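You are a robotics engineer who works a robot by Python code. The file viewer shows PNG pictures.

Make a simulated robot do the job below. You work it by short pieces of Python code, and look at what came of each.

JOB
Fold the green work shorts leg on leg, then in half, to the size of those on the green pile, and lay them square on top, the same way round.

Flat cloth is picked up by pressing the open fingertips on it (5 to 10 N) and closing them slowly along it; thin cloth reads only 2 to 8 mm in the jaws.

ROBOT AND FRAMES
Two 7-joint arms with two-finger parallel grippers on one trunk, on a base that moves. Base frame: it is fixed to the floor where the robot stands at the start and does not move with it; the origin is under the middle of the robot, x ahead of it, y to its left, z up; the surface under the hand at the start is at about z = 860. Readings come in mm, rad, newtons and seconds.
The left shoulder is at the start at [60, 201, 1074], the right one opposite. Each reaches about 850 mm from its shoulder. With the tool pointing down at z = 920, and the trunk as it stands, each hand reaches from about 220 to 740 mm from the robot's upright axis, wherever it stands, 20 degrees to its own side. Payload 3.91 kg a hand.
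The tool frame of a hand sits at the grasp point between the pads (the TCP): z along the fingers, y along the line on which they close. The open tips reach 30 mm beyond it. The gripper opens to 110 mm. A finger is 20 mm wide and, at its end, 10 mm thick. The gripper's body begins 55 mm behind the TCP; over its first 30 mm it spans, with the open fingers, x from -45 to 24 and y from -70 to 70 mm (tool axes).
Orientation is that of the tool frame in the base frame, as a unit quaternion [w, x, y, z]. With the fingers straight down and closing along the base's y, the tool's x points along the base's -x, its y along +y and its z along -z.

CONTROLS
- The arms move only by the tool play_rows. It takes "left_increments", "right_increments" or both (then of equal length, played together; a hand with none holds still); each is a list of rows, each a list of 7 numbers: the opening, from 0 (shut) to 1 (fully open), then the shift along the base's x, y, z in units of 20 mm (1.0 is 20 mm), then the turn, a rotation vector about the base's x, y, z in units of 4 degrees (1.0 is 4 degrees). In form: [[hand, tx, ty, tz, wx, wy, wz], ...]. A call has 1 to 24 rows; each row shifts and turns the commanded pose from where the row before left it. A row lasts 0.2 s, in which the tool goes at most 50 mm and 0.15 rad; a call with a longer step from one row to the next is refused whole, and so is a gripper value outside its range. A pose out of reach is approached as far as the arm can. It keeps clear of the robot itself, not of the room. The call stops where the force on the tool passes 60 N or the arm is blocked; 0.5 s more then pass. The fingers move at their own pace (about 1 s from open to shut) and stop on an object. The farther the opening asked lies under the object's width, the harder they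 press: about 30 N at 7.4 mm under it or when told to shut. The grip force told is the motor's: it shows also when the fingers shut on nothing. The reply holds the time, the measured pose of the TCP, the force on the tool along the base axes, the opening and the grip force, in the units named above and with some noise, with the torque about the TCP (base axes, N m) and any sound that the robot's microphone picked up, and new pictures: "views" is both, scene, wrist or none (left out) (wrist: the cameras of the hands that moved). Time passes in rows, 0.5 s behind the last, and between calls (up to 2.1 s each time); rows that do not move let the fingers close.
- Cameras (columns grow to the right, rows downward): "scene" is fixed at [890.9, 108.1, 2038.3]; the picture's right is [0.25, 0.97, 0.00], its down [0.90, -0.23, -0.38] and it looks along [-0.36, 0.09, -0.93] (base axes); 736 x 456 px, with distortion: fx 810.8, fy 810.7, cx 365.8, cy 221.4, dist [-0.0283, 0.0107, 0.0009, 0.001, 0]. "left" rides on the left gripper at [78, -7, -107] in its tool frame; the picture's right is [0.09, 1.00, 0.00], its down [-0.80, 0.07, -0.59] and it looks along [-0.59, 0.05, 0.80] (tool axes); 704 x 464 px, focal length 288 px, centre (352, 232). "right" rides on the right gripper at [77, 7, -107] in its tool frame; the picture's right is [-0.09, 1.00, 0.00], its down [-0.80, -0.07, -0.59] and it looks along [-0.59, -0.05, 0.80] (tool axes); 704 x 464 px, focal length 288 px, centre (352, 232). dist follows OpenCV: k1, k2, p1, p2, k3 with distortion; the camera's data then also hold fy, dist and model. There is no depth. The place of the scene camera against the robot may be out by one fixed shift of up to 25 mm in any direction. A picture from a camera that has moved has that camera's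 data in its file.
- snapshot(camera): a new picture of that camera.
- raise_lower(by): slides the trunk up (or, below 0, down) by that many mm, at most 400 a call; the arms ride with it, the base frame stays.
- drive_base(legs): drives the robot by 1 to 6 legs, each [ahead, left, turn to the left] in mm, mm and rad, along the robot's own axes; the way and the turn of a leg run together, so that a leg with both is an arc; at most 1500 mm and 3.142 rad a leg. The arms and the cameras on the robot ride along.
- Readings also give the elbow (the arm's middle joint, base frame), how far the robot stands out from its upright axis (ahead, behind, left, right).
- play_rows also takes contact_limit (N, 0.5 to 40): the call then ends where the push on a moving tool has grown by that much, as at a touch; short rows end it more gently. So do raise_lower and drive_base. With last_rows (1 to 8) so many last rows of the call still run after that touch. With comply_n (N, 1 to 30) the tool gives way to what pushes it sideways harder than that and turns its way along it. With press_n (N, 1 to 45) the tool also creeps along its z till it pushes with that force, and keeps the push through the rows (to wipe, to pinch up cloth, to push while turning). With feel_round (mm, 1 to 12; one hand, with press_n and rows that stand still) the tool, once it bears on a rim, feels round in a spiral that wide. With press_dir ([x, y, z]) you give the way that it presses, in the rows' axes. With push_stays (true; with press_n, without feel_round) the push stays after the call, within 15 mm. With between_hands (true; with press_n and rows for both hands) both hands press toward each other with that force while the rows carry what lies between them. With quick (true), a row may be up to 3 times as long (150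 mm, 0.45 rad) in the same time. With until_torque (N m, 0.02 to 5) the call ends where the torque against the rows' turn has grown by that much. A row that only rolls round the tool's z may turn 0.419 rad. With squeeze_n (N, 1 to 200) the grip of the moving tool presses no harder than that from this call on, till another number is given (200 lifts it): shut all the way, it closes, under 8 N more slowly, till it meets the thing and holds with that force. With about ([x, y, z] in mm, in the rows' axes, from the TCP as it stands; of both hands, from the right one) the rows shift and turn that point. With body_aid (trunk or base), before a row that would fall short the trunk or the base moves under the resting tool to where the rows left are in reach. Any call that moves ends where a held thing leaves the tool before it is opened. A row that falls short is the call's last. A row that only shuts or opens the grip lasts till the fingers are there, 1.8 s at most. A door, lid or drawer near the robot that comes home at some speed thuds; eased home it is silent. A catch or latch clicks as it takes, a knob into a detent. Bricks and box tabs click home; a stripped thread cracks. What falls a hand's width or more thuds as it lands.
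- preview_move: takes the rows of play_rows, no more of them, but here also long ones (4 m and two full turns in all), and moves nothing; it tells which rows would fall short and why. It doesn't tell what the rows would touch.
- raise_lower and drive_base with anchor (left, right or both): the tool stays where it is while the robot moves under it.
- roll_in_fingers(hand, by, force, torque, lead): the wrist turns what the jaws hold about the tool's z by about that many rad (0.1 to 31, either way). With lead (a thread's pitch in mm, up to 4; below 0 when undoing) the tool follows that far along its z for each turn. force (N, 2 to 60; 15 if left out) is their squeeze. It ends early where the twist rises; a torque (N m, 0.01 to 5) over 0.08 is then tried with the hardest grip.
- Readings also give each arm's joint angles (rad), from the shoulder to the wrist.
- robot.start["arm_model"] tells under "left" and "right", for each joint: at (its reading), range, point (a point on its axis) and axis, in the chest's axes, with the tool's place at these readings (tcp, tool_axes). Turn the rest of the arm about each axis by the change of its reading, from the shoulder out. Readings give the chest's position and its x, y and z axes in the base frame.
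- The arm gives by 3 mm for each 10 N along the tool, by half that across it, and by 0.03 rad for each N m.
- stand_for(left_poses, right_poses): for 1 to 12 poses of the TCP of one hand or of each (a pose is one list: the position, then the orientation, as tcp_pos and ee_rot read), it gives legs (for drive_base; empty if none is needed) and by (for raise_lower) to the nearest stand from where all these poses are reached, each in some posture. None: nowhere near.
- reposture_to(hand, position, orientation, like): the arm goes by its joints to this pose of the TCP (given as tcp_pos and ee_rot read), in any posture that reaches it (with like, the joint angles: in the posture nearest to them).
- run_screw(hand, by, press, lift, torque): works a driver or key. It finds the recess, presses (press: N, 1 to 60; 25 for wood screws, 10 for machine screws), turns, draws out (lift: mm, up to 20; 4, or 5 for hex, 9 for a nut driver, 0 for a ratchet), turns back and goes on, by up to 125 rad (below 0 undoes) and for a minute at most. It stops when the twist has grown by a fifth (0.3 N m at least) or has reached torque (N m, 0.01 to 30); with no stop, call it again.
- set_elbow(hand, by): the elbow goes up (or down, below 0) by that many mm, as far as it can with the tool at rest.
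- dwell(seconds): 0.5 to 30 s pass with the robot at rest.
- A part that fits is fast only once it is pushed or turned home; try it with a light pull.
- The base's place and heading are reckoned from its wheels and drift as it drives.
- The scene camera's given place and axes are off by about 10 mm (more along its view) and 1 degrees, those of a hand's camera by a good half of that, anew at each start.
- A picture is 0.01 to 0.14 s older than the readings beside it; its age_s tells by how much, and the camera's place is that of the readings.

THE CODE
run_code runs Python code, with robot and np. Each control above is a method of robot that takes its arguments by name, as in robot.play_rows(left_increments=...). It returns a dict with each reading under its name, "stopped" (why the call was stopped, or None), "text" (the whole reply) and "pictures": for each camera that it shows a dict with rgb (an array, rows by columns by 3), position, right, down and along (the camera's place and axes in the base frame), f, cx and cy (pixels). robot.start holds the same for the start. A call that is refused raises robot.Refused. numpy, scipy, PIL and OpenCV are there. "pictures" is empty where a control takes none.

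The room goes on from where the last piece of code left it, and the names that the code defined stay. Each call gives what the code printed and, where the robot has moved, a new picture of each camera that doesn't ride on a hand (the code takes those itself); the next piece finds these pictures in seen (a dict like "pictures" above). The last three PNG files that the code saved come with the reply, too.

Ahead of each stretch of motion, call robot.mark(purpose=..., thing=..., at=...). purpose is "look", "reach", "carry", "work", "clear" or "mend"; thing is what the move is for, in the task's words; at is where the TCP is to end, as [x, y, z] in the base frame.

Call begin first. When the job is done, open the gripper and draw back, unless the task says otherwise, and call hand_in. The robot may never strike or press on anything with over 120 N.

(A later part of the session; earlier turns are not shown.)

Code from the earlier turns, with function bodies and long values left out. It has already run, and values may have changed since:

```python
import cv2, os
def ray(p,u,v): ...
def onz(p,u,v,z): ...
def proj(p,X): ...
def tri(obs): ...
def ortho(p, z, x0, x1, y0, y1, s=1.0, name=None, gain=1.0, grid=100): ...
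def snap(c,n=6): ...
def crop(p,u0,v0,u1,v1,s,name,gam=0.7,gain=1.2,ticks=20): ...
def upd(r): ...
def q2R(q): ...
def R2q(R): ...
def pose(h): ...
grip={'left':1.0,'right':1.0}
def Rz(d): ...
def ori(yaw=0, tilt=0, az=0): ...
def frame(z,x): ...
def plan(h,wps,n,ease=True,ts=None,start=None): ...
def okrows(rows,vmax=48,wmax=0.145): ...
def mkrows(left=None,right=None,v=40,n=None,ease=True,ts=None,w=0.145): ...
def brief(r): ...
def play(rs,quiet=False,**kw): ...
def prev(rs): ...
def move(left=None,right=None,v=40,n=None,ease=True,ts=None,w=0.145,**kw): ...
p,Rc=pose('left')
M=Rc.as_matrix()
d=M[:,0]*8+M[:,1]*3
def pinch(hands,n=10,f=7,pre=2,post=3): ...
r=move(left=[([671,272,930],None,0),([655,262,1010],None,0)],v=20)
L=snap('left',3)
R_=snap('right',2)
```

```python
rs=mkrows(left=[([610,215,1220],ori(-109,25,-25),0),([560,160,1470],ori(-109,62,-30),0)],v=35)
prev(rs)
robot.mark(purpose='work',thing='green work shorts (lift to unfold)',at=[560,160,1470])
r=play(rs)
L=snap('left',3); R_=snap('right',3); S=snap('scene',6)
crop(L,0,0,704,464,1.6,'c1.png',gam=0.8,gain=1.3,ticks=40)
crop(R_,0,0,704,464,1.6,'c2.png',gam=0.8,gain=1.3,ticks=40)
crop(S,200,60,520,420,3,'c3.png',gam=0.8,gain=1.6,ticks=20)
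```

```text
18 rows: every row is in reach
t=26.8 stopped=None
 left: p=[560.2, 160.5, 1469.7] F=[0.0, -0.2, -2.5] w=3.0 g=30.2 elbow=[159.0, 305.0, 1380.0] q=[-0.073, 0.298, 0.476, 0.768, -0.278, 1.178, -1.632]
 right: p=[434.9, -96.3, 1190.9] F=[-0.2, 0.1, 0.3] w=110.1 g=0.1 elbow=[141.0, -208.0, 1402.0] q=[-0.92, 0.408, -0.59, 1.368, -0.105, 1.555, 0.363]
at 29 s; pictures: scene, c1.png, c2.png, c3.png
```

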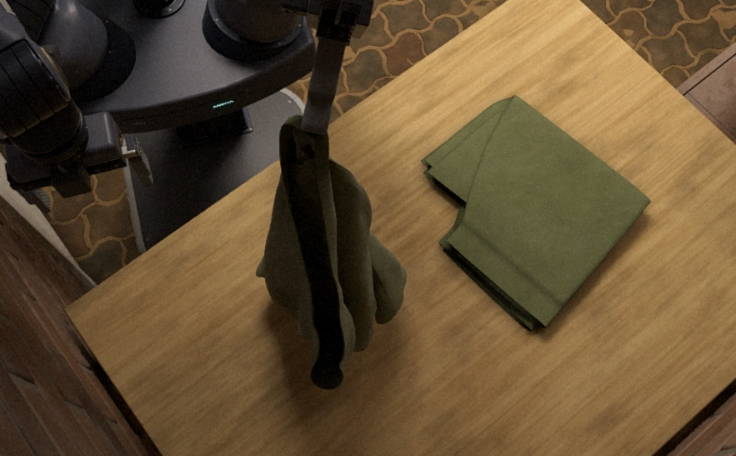

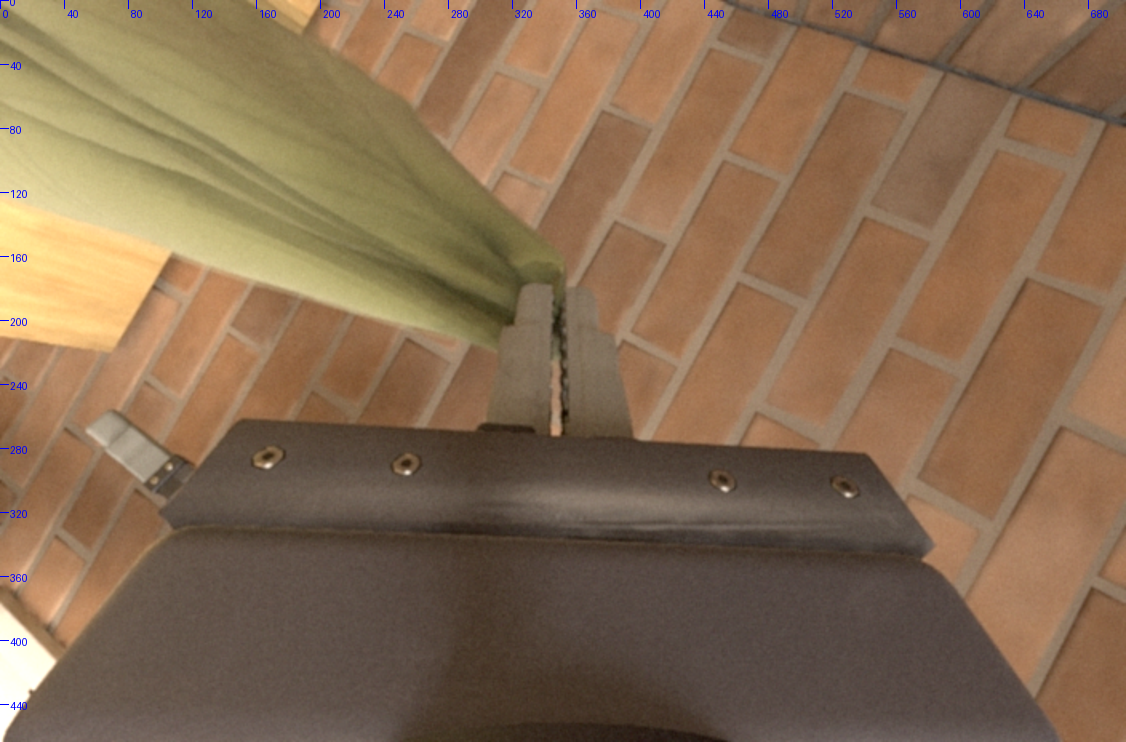

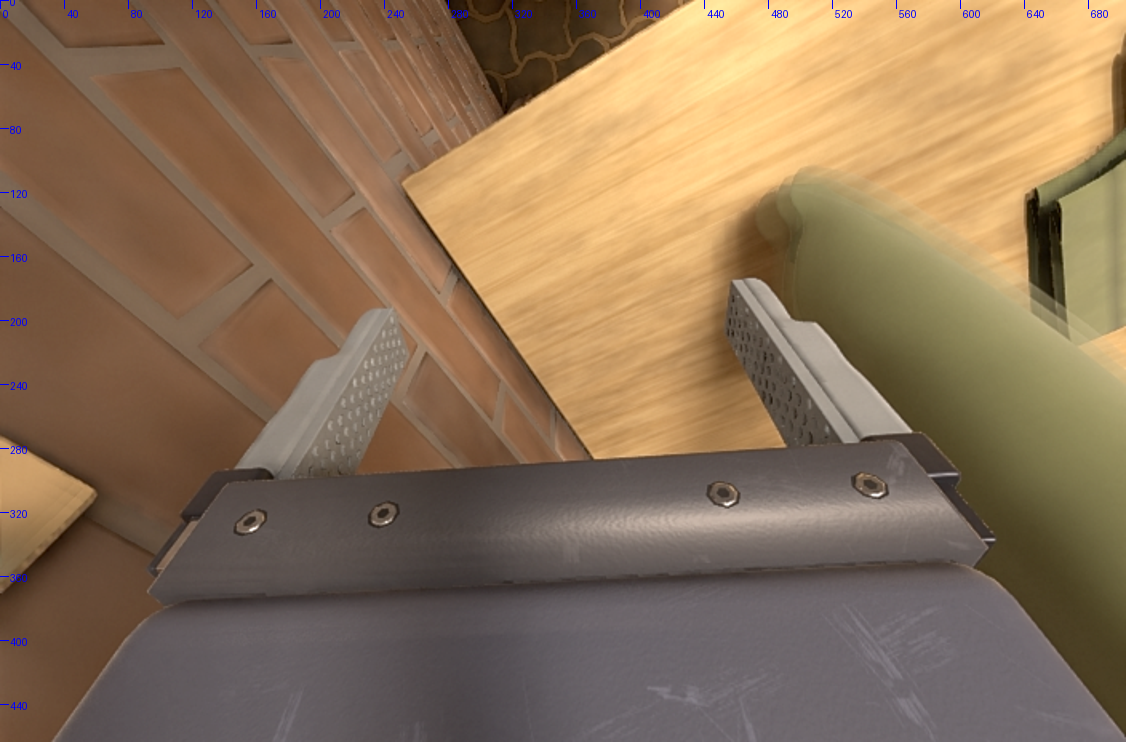

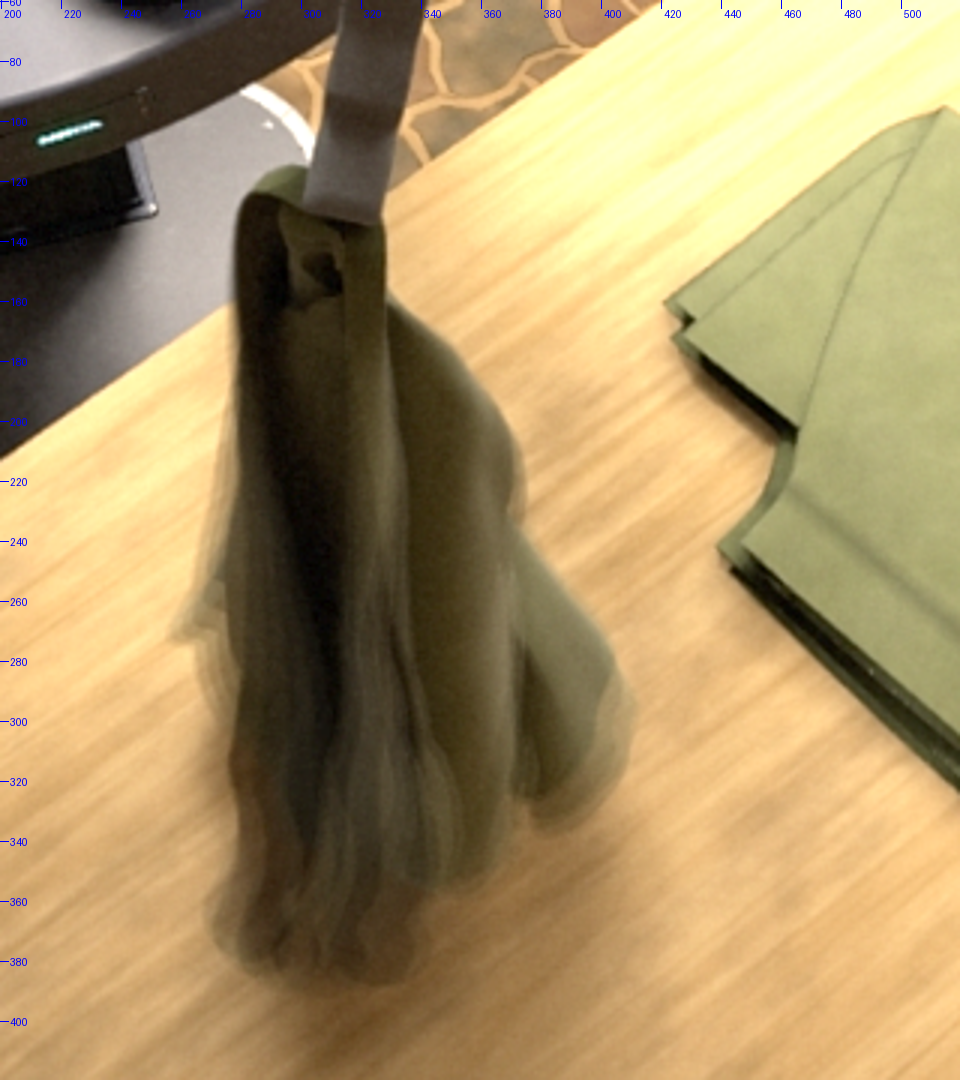

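```python
S=snap('scene',8);L=snap('left',3); R_=snap('right',2)
crop(S,230,90,440,410,4,'c3.png',gam=0.55,gain=1.6,ticks=20)
crop(L,0,0,400,260,3,'c1.png',gam=0.9,gain=1.2,ticks=40)
crop(R_,400,40,704,464,2.4,'c2.png',gam=0.8,gain=1.3,ticks=40)
print(proj(S,pose('left')[0]+pose('left')[1].apply([0,0,30])))
for z in [1000,1050,1100,1150,1200]: print(z,onz(S,326,385,z).round())
```

```text
[318.24654429 139.62984293]
1000 [ 689.  107. 1000.]
1050 [ 699.  107. 1050.]
1100 [ 708.  107. 1100.]
1150 [ 718.  107. 1150.]
1200 [ 728.  108. 1200.]
at 31 s; pictures: c3.png, c1.png, c2.png
```

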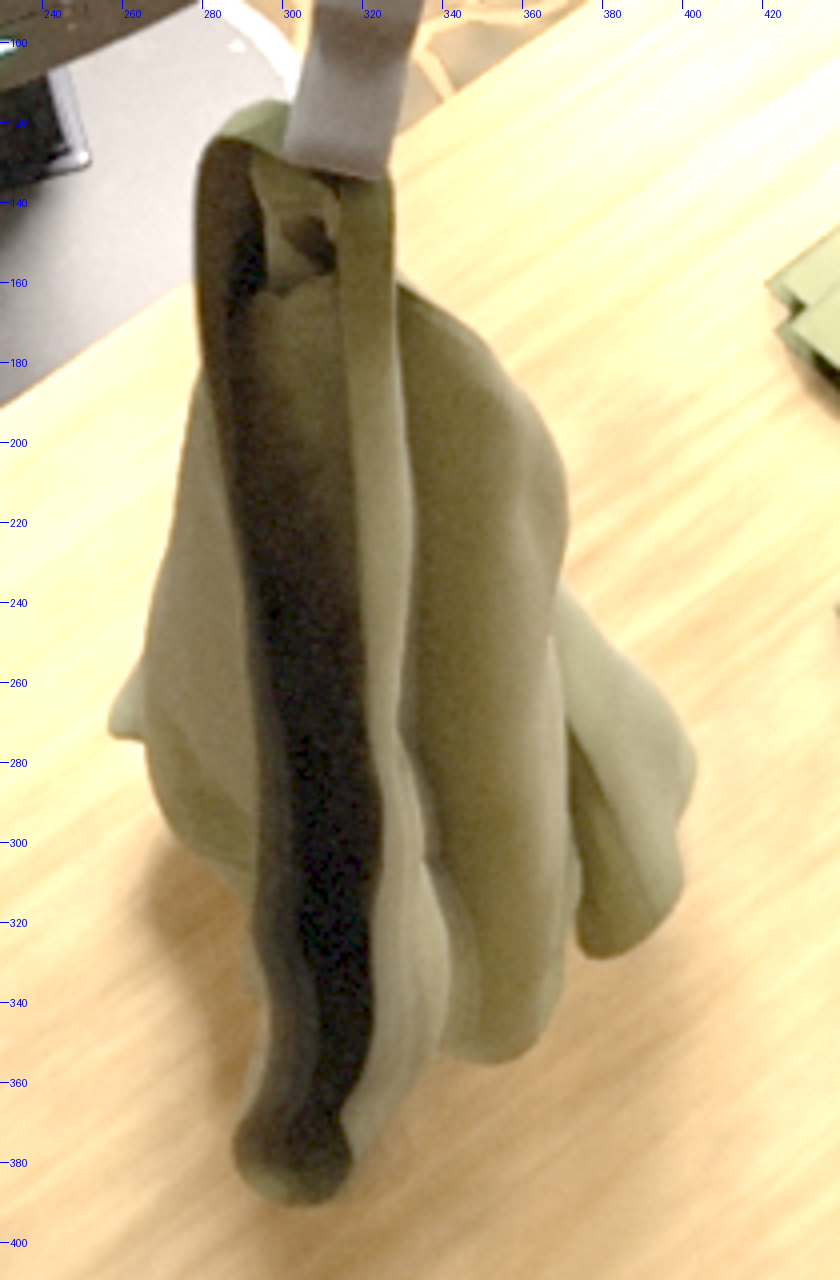

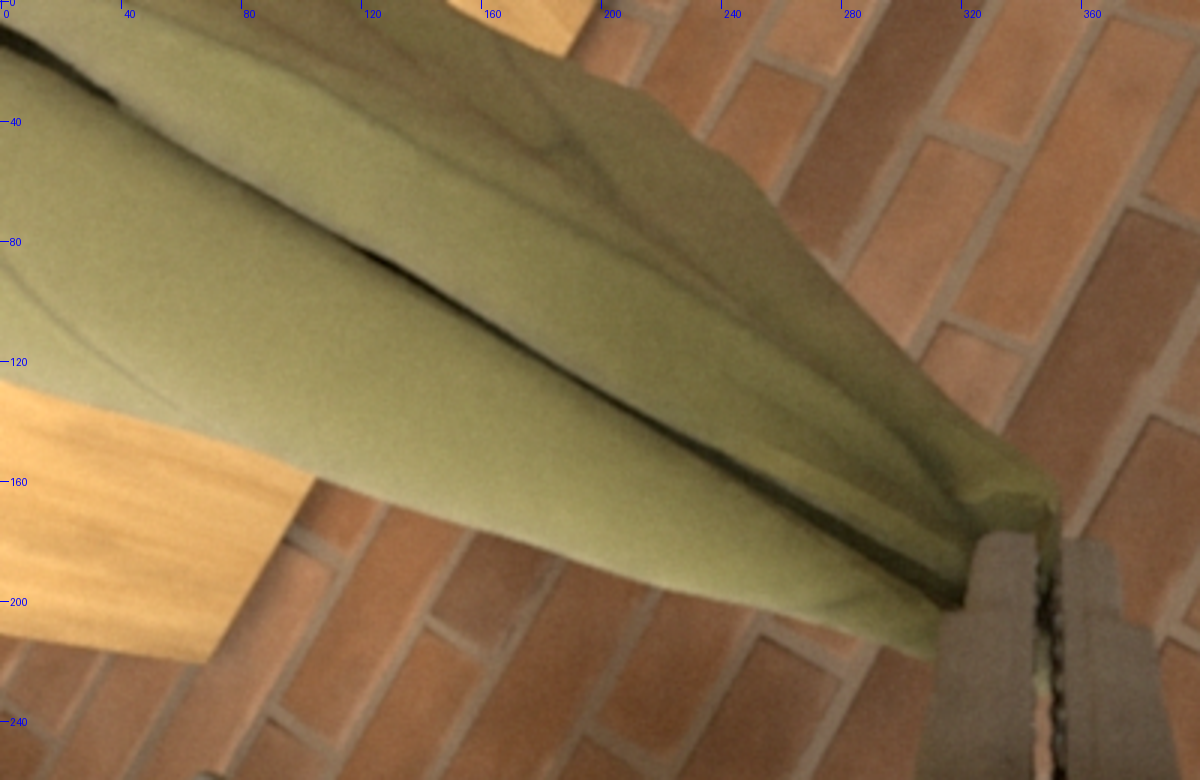

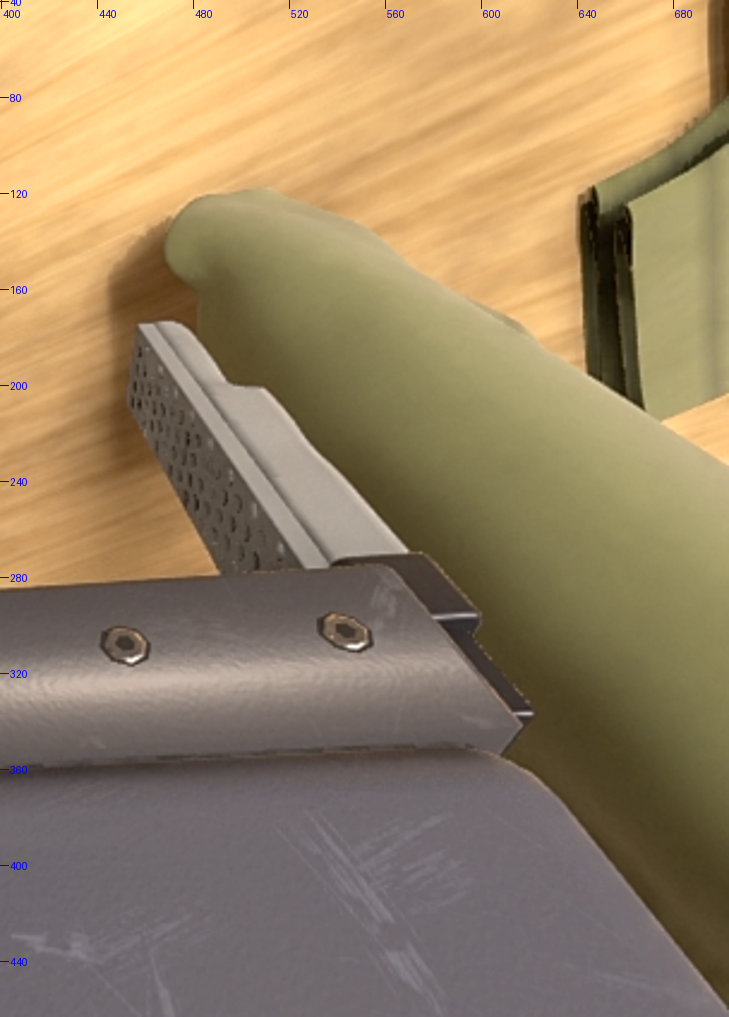

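```python
print(tri([(S,257,272),(R_,468,140)]),tri([(S,257,272),(R_,505,118)]),tri([(S,268,290),(R_,468,140)]))
TA=np.array([np.cos(np.radians(24)),np.sin(np.radians(24)),0]);TB=np.array([-TA[1],TA[0],0])
def ab(p): p=np.asarray(p,float); return np.array([p[:2]@TA[:2],p[:2]@TB[:2]]).round()
def xy(a,b,z): return a*TA+b*TB+np.array([0,0,z])
pl,Rl=pose('left')
print(Rl.as_matrix().round(2))
RL2=Rz(-45)*ori(-109,85,-30)
RR2=ori(70,55,70)
print(RR2.as_matrix().round(2))
rs=mkrows(left=[([400,350,1520],RL2,0)],right=[([400,10,1220],RR2,0.8)],v=22)
prev(rs)
```

```text
(array([493.79891373,  47.98208045, 931.69336332]), [0.9, 0.9]) (array([480.82899533,  65.85960447, 938.8811272 ]), [22.1, 22.1]) (array([509.608212  ,  59.02152323, 893.51398561]), [2.6, 2.6])
[[ 0.41  0.5   0.76]
 [ 0.9  -0.07 -0.44]
 [-0.17  0.86 -0.48]]
[[-0.2  -0.94  0.28]
 [-0.54  0.34  0.77]
 [-0.82 -0.   -0.57]]
15 rows: every row is in reach
at 31 s; pictures: scene
```

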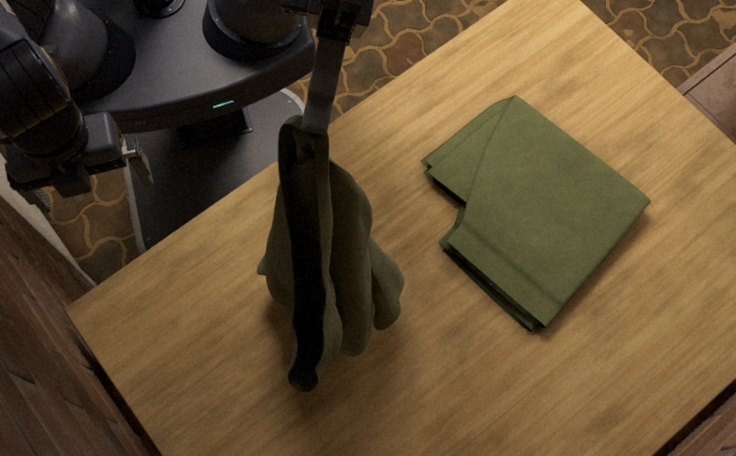

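```python
robot.mark(purpose='reach',thing='green work shorts (other side of the waistband)',at=[400,10,1220])
rs=mkrows(left=[([400,350,1520],RL2,0)],right=[([400,10,1220],RR2,0.8)],v=20,n=20)
r=play(rs)
```

```text
t=36.6 stopped=None
 left: p=[400.0, 350.8, 1519.5] F=[-0.2, -0.1, -2.7] w=3.0 g=29.7 elbow=[168.0, 391.0, 1332.0] q=[0.693, 0.429, 0.702, 0.274, 0.934, 1.967, -2.201]
 right: p=[398.6, 9.2, 1220.9] F=[-0.5, 0.1, 0.9] w=88.0 g=0.1 elbow=[74.0, -303.0, 1396.0] q=[-0.801, 0.059, -0.356, 1.862, 0.569, 0.763, -1.152]
at 37 s; pictures: scene
```

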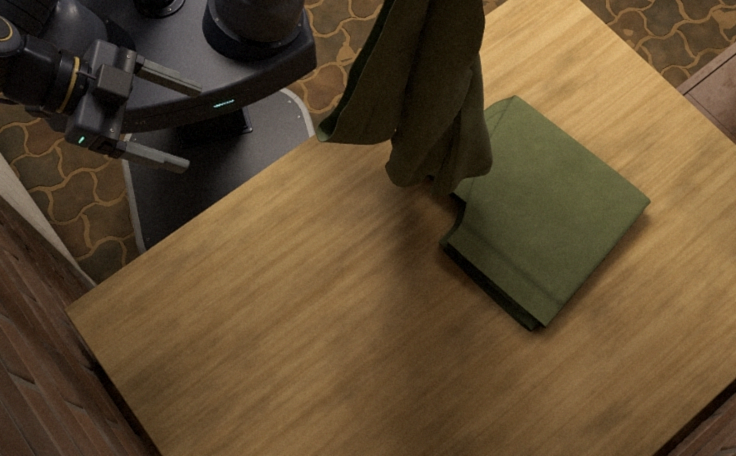

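```python
S=snap('scene',6);L=snap('left',3); R_=snap('right',3)
crop(S,330,0,640,300,3.5,'c3.png',gam=0.6,gain=1.5,ticks=20)
crop(L,0,0,400,300,3,'c1.png',gam=0.9,gain=1.2,ticks=40)
crop(R_,0,0,704,464,2,'c2.png',gam=0.8,gain=1.4,ticks=40)
```

```text
at 40 s; pictures: c3.png, c1.png, c2.png
```

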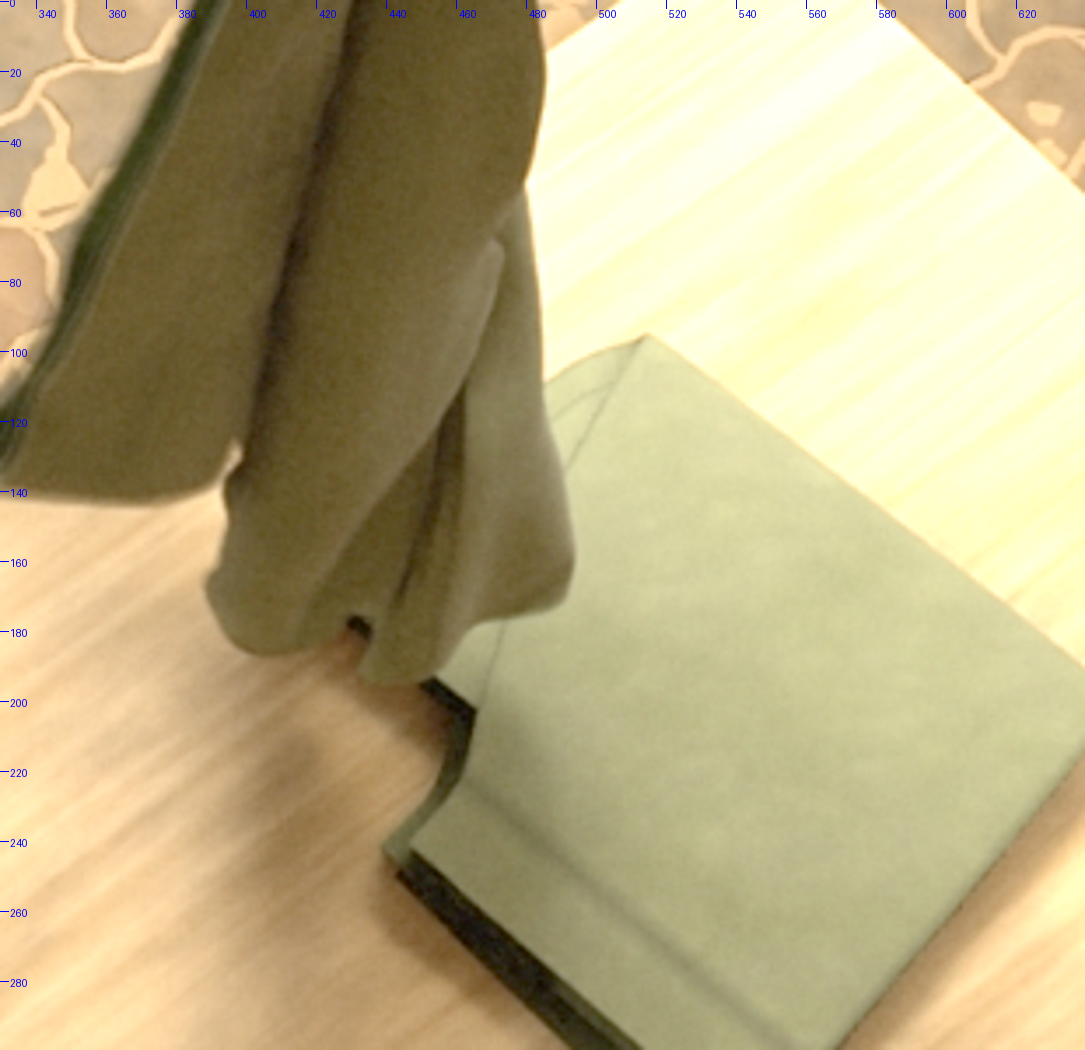

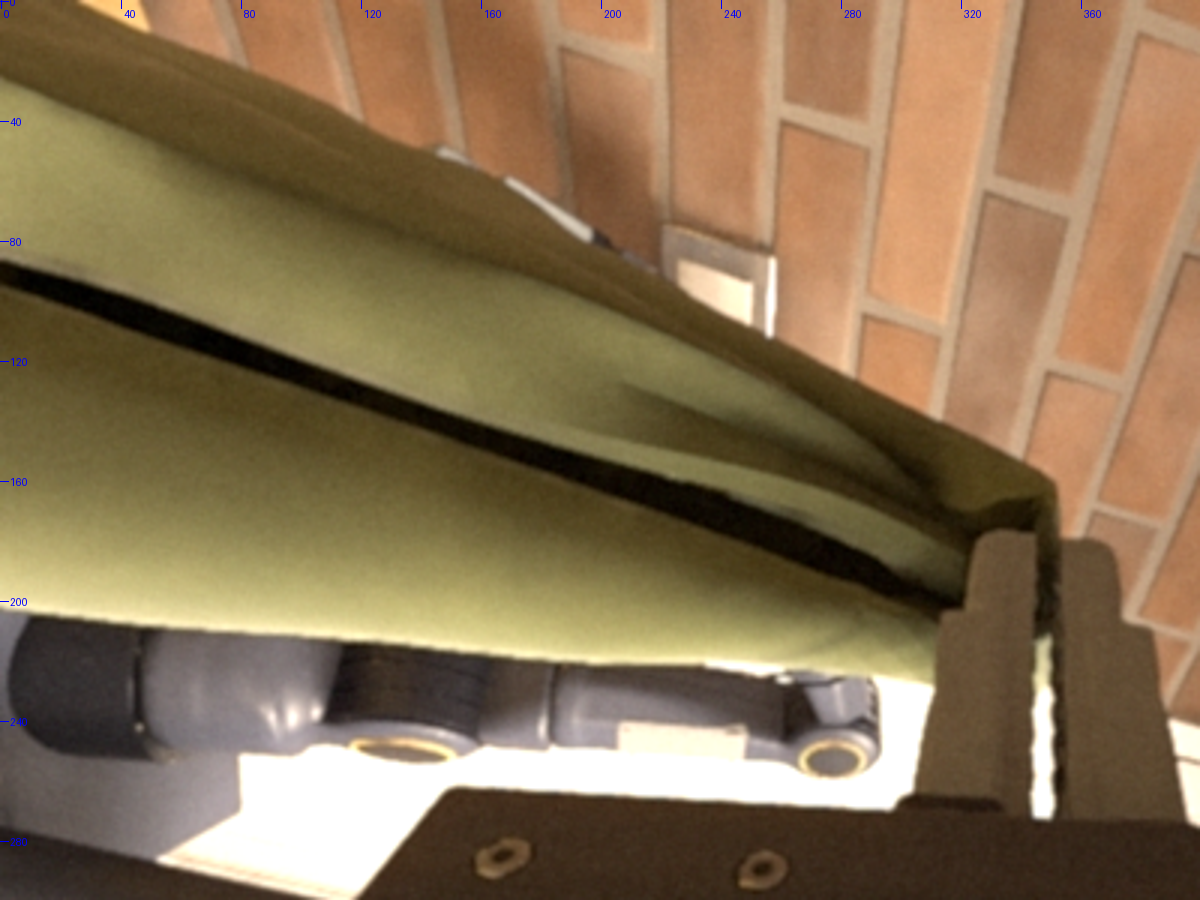

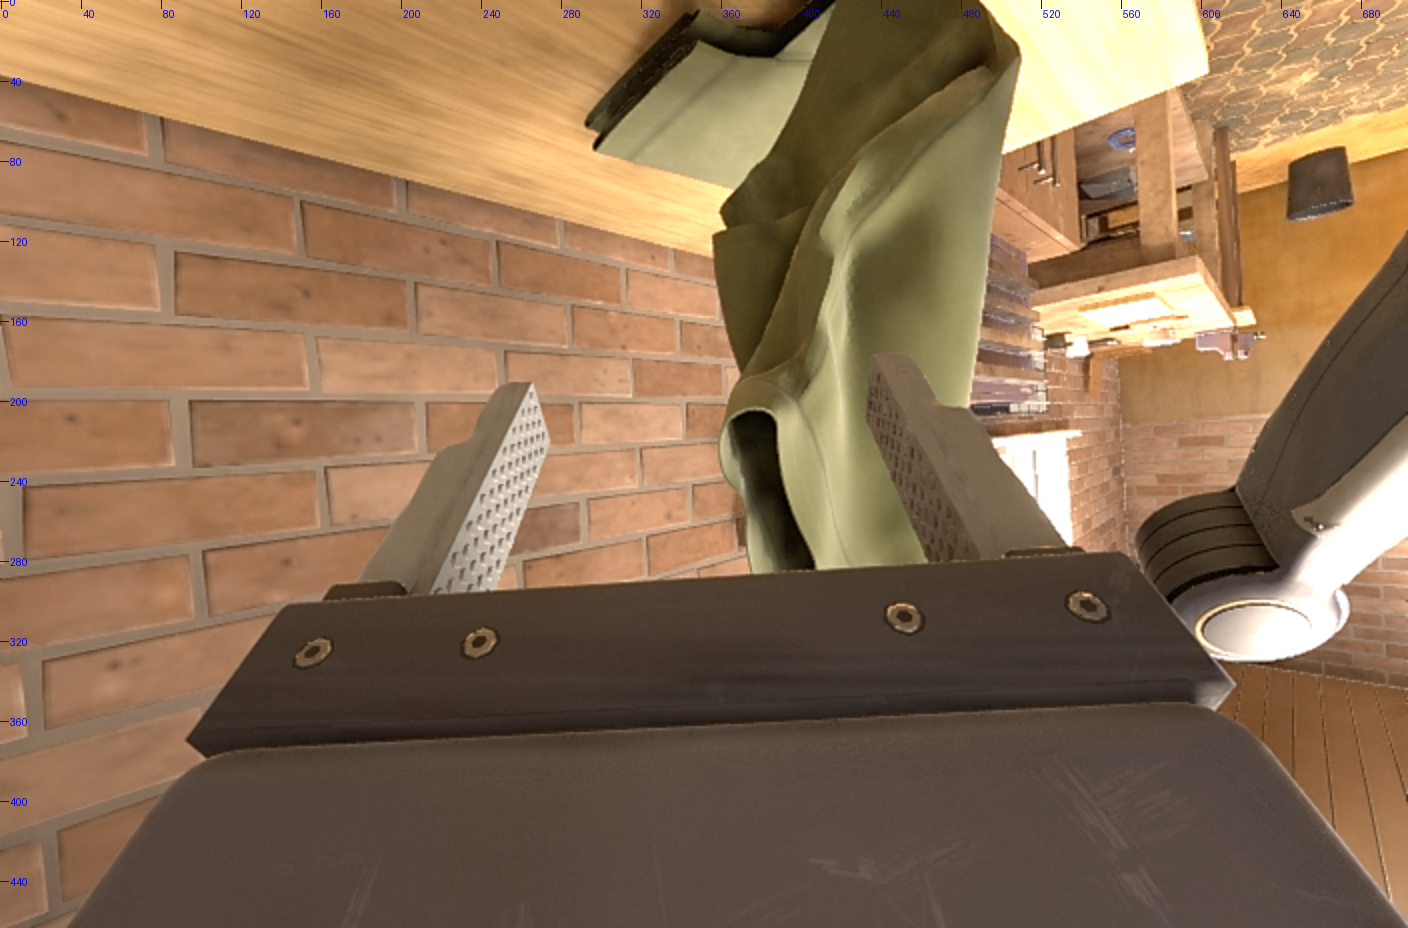

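```python
S=snap('scene',6); R_=snap('right',4)
I=crop(R_,340,0,530,295,4,'c2.png',gam=0.9,gain=1.3,ticks=0).rotate(180); I.save('c2.png')
crop(R_,345,150,465,295,8,'c1.png',gam=1,gain=1.2,ticks=10)
crop(S,300,0,510,210,5,'c3.png',gam=0.7,gain=2.0,ticks=20)
```

```text
at 40 s; pictures: c2.png, c1.png, c3.png
```

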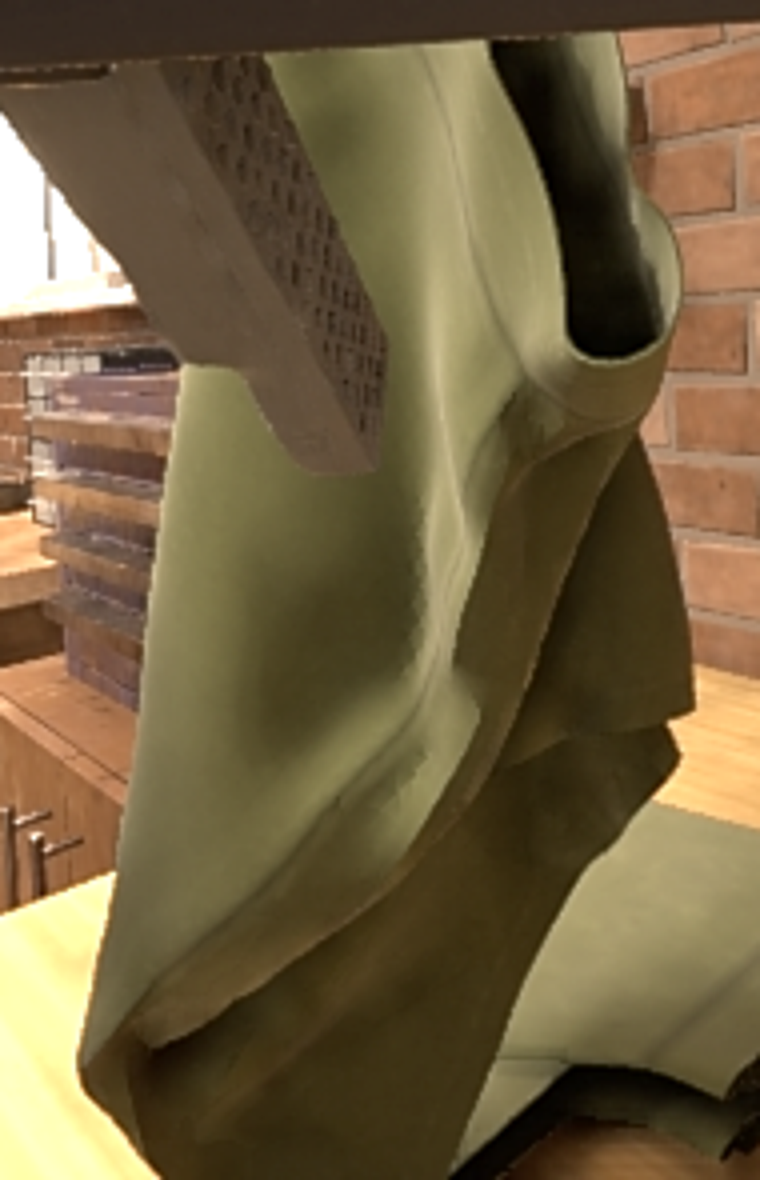

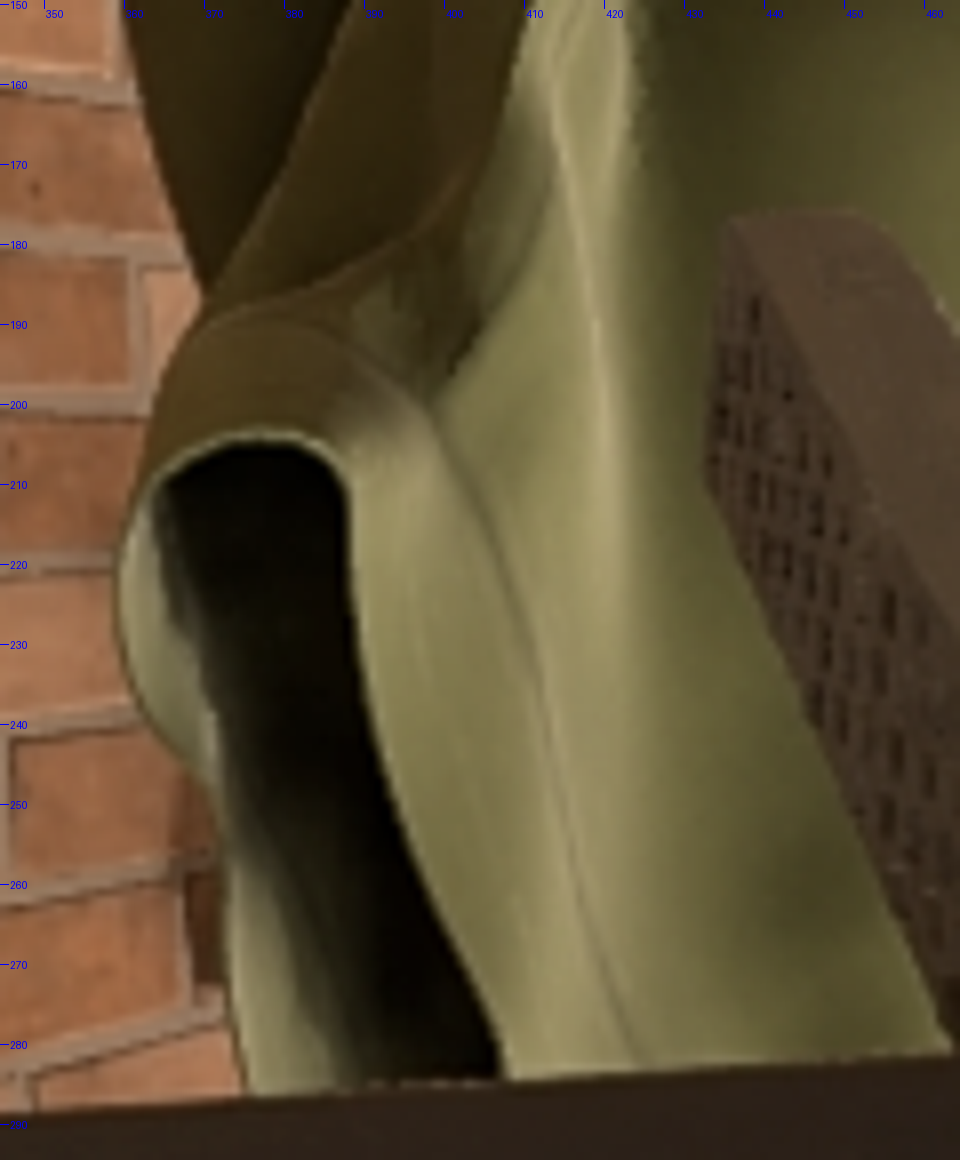

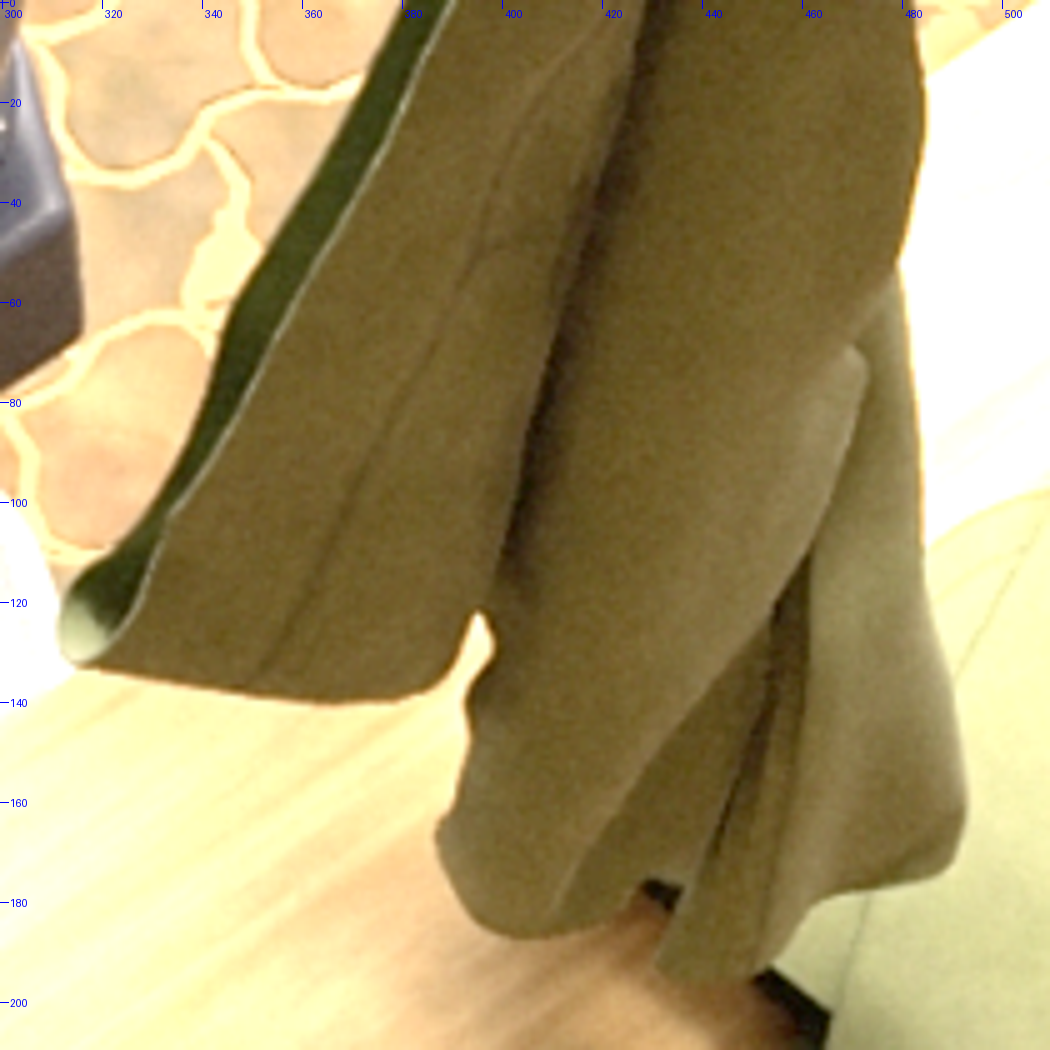

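```python
B,e=tri([(S,315,131),(R_,377,205)]); print('loop bottom',B,e)
B2,e=tri([(S,349,137),(R_,381,189)]); print('band line bottom',B2,e)
G=pose('left')[0]+pose('left')[1].apply([0,0,28]); print('grasp',G,np.linalg.norm(G-B))
def near_line(p,u,v,A,Bp):
    o,d=ray(p,u,v); e=(Bp-A)/np.linalg.norm(Bp-A)
    t=np.linalg.lstsq(np.stack([e,-d],1),o-A,rcond=None)[0]
    return t[0],(A+e*t[0]).round(),np.linalg.norm(A+e*t[0]-o-d*t[1]).round()
print(near_line(S,394,50,B2,G+(B2-B)))
print(near_line(S,420,4,B2,G+(B2-B)))
S=snap('scene',24)
def enh(p,u0,v0,u1,v1,s,name,sig=6,k=12):
    g=p['rgb'].astype(np.float32)[...,:2].mean(2)
    a=np.log(cv2.GaussianBlur(g,(0,0),0.6)+3); h=a-cv2.GaussianBlur(a,(0,0),sig)
    q=dict(p); q['rgb']=np.repeat(np.clip(128+128*k*h,0,255).astype(np.uint8)[...,None],3,2)
    return crop(q,u0,v0,u1,v1,s,name,gam=1,gain=1)
enh(S,300,0,510,210,5,'c3.png',3,10)
enh(R_,340,0,530,295,4,'c2.png',3,10)
```

```text
loop bottom [ 435.86451587  163.75306438 1200.99174462] [0.9, 0.9]
band line bottom [ 442.54562854  202.68331024 1180.76206353] [1.2, 1.2]
grasp [ 407.37283989  323.88574023 1517.20569114] 355.5917736007575
(np.float64(143.44523756926094), array([ 431.,  267., 1308.]), np.float64(12.0))
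(np.float64(209.228525809384), array([ 426.,  297., 1367.]), np.float64(16.0))
at 40 s; pictures: c3.png, c2.png
```

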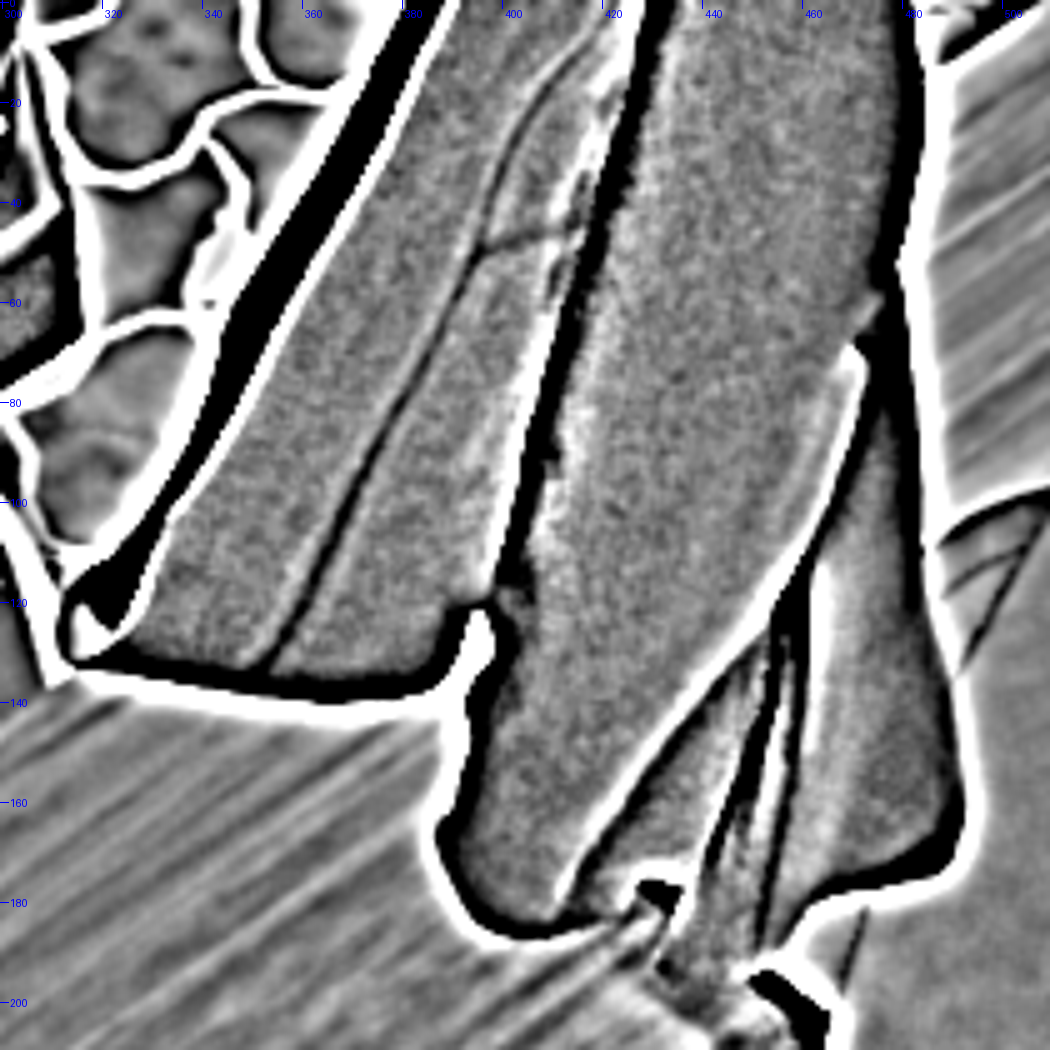

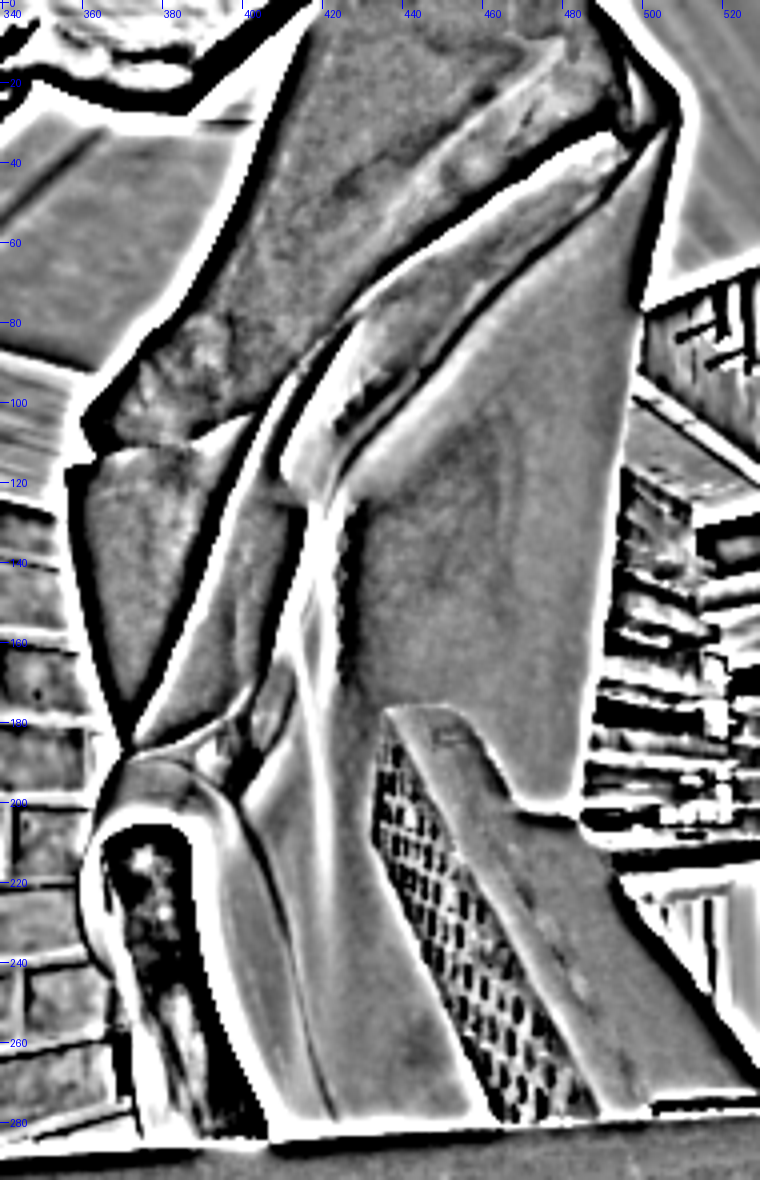

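```python
L=snap('left',24); R_=snap('right',12)
enh(L,0,0,370,240,3.5,'c1.png',3,14)
enh(R_,350,90,500,290,6,'c2.png',2.5,16)
for uv in [(432,194),(405,187),(492,165),(470,70),(387,166)]:
    print(uv,[(z,onz(S,*uv,z).round()[:2],proj(R_,onz(S,*uv,z)).round()) for z in (950,1000,1050,1100,1150)])
```

```text
(432, 194) [(950, array([446., 323.]), array([391.,  42.])), (1000, array([466., 313.]), array([379.,  76.])), (1050, array([486., 303.]), array([366., 111.])), (1100, array([507., 293.]), array([353., 145.])), (1150, array([527., 283.]), array([341., 179.]))]
(405, 187) [(950, array([425., 287.]), array([399.,  22.])), (1000, array([446., 279.]), array([385.,  61.])), (1050, array([468., 271.]), array([371., 100.])), (1100, array([489., 263.]), array([357., 138.])), (1150, array([510., 255.]), array([343., 175.]))]
(492, 165) [(950, array([422., 423.]), array([419.,  69.])), (1000, array([444., 408.]), array([407.,  97.])), (1050, array([465., 394.]), array([395., 125.])), (1100, array([487., 379.]), array([383., 154.])), (1150, array([508., 365.]), array([370., 183.]))]
(470, 70) [(950, array([256., 440.]), array([525.,  45.])), (1000, array([285., 425.]), array([507.,  77.])), (1050, array([314., 410.]), array([489., 109.])), (1100, array([343., 394.]), array([472., 141.])), (1150, array([372., 379.]), array([454., 174.]))]
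(387, 166) [(950, array([385., 271.]), array([427.,   3.])), (1000, array([408., 263.]), array([410.,  46.])), (1050, array([431., 256.]), array([394.,  88.])), (1100, array([455., 248.]), array([377., 130.])), (1150, array([478., 241.]), array([361., 171.]))]
at 40 s; pictures: c1.png, c2.png
```

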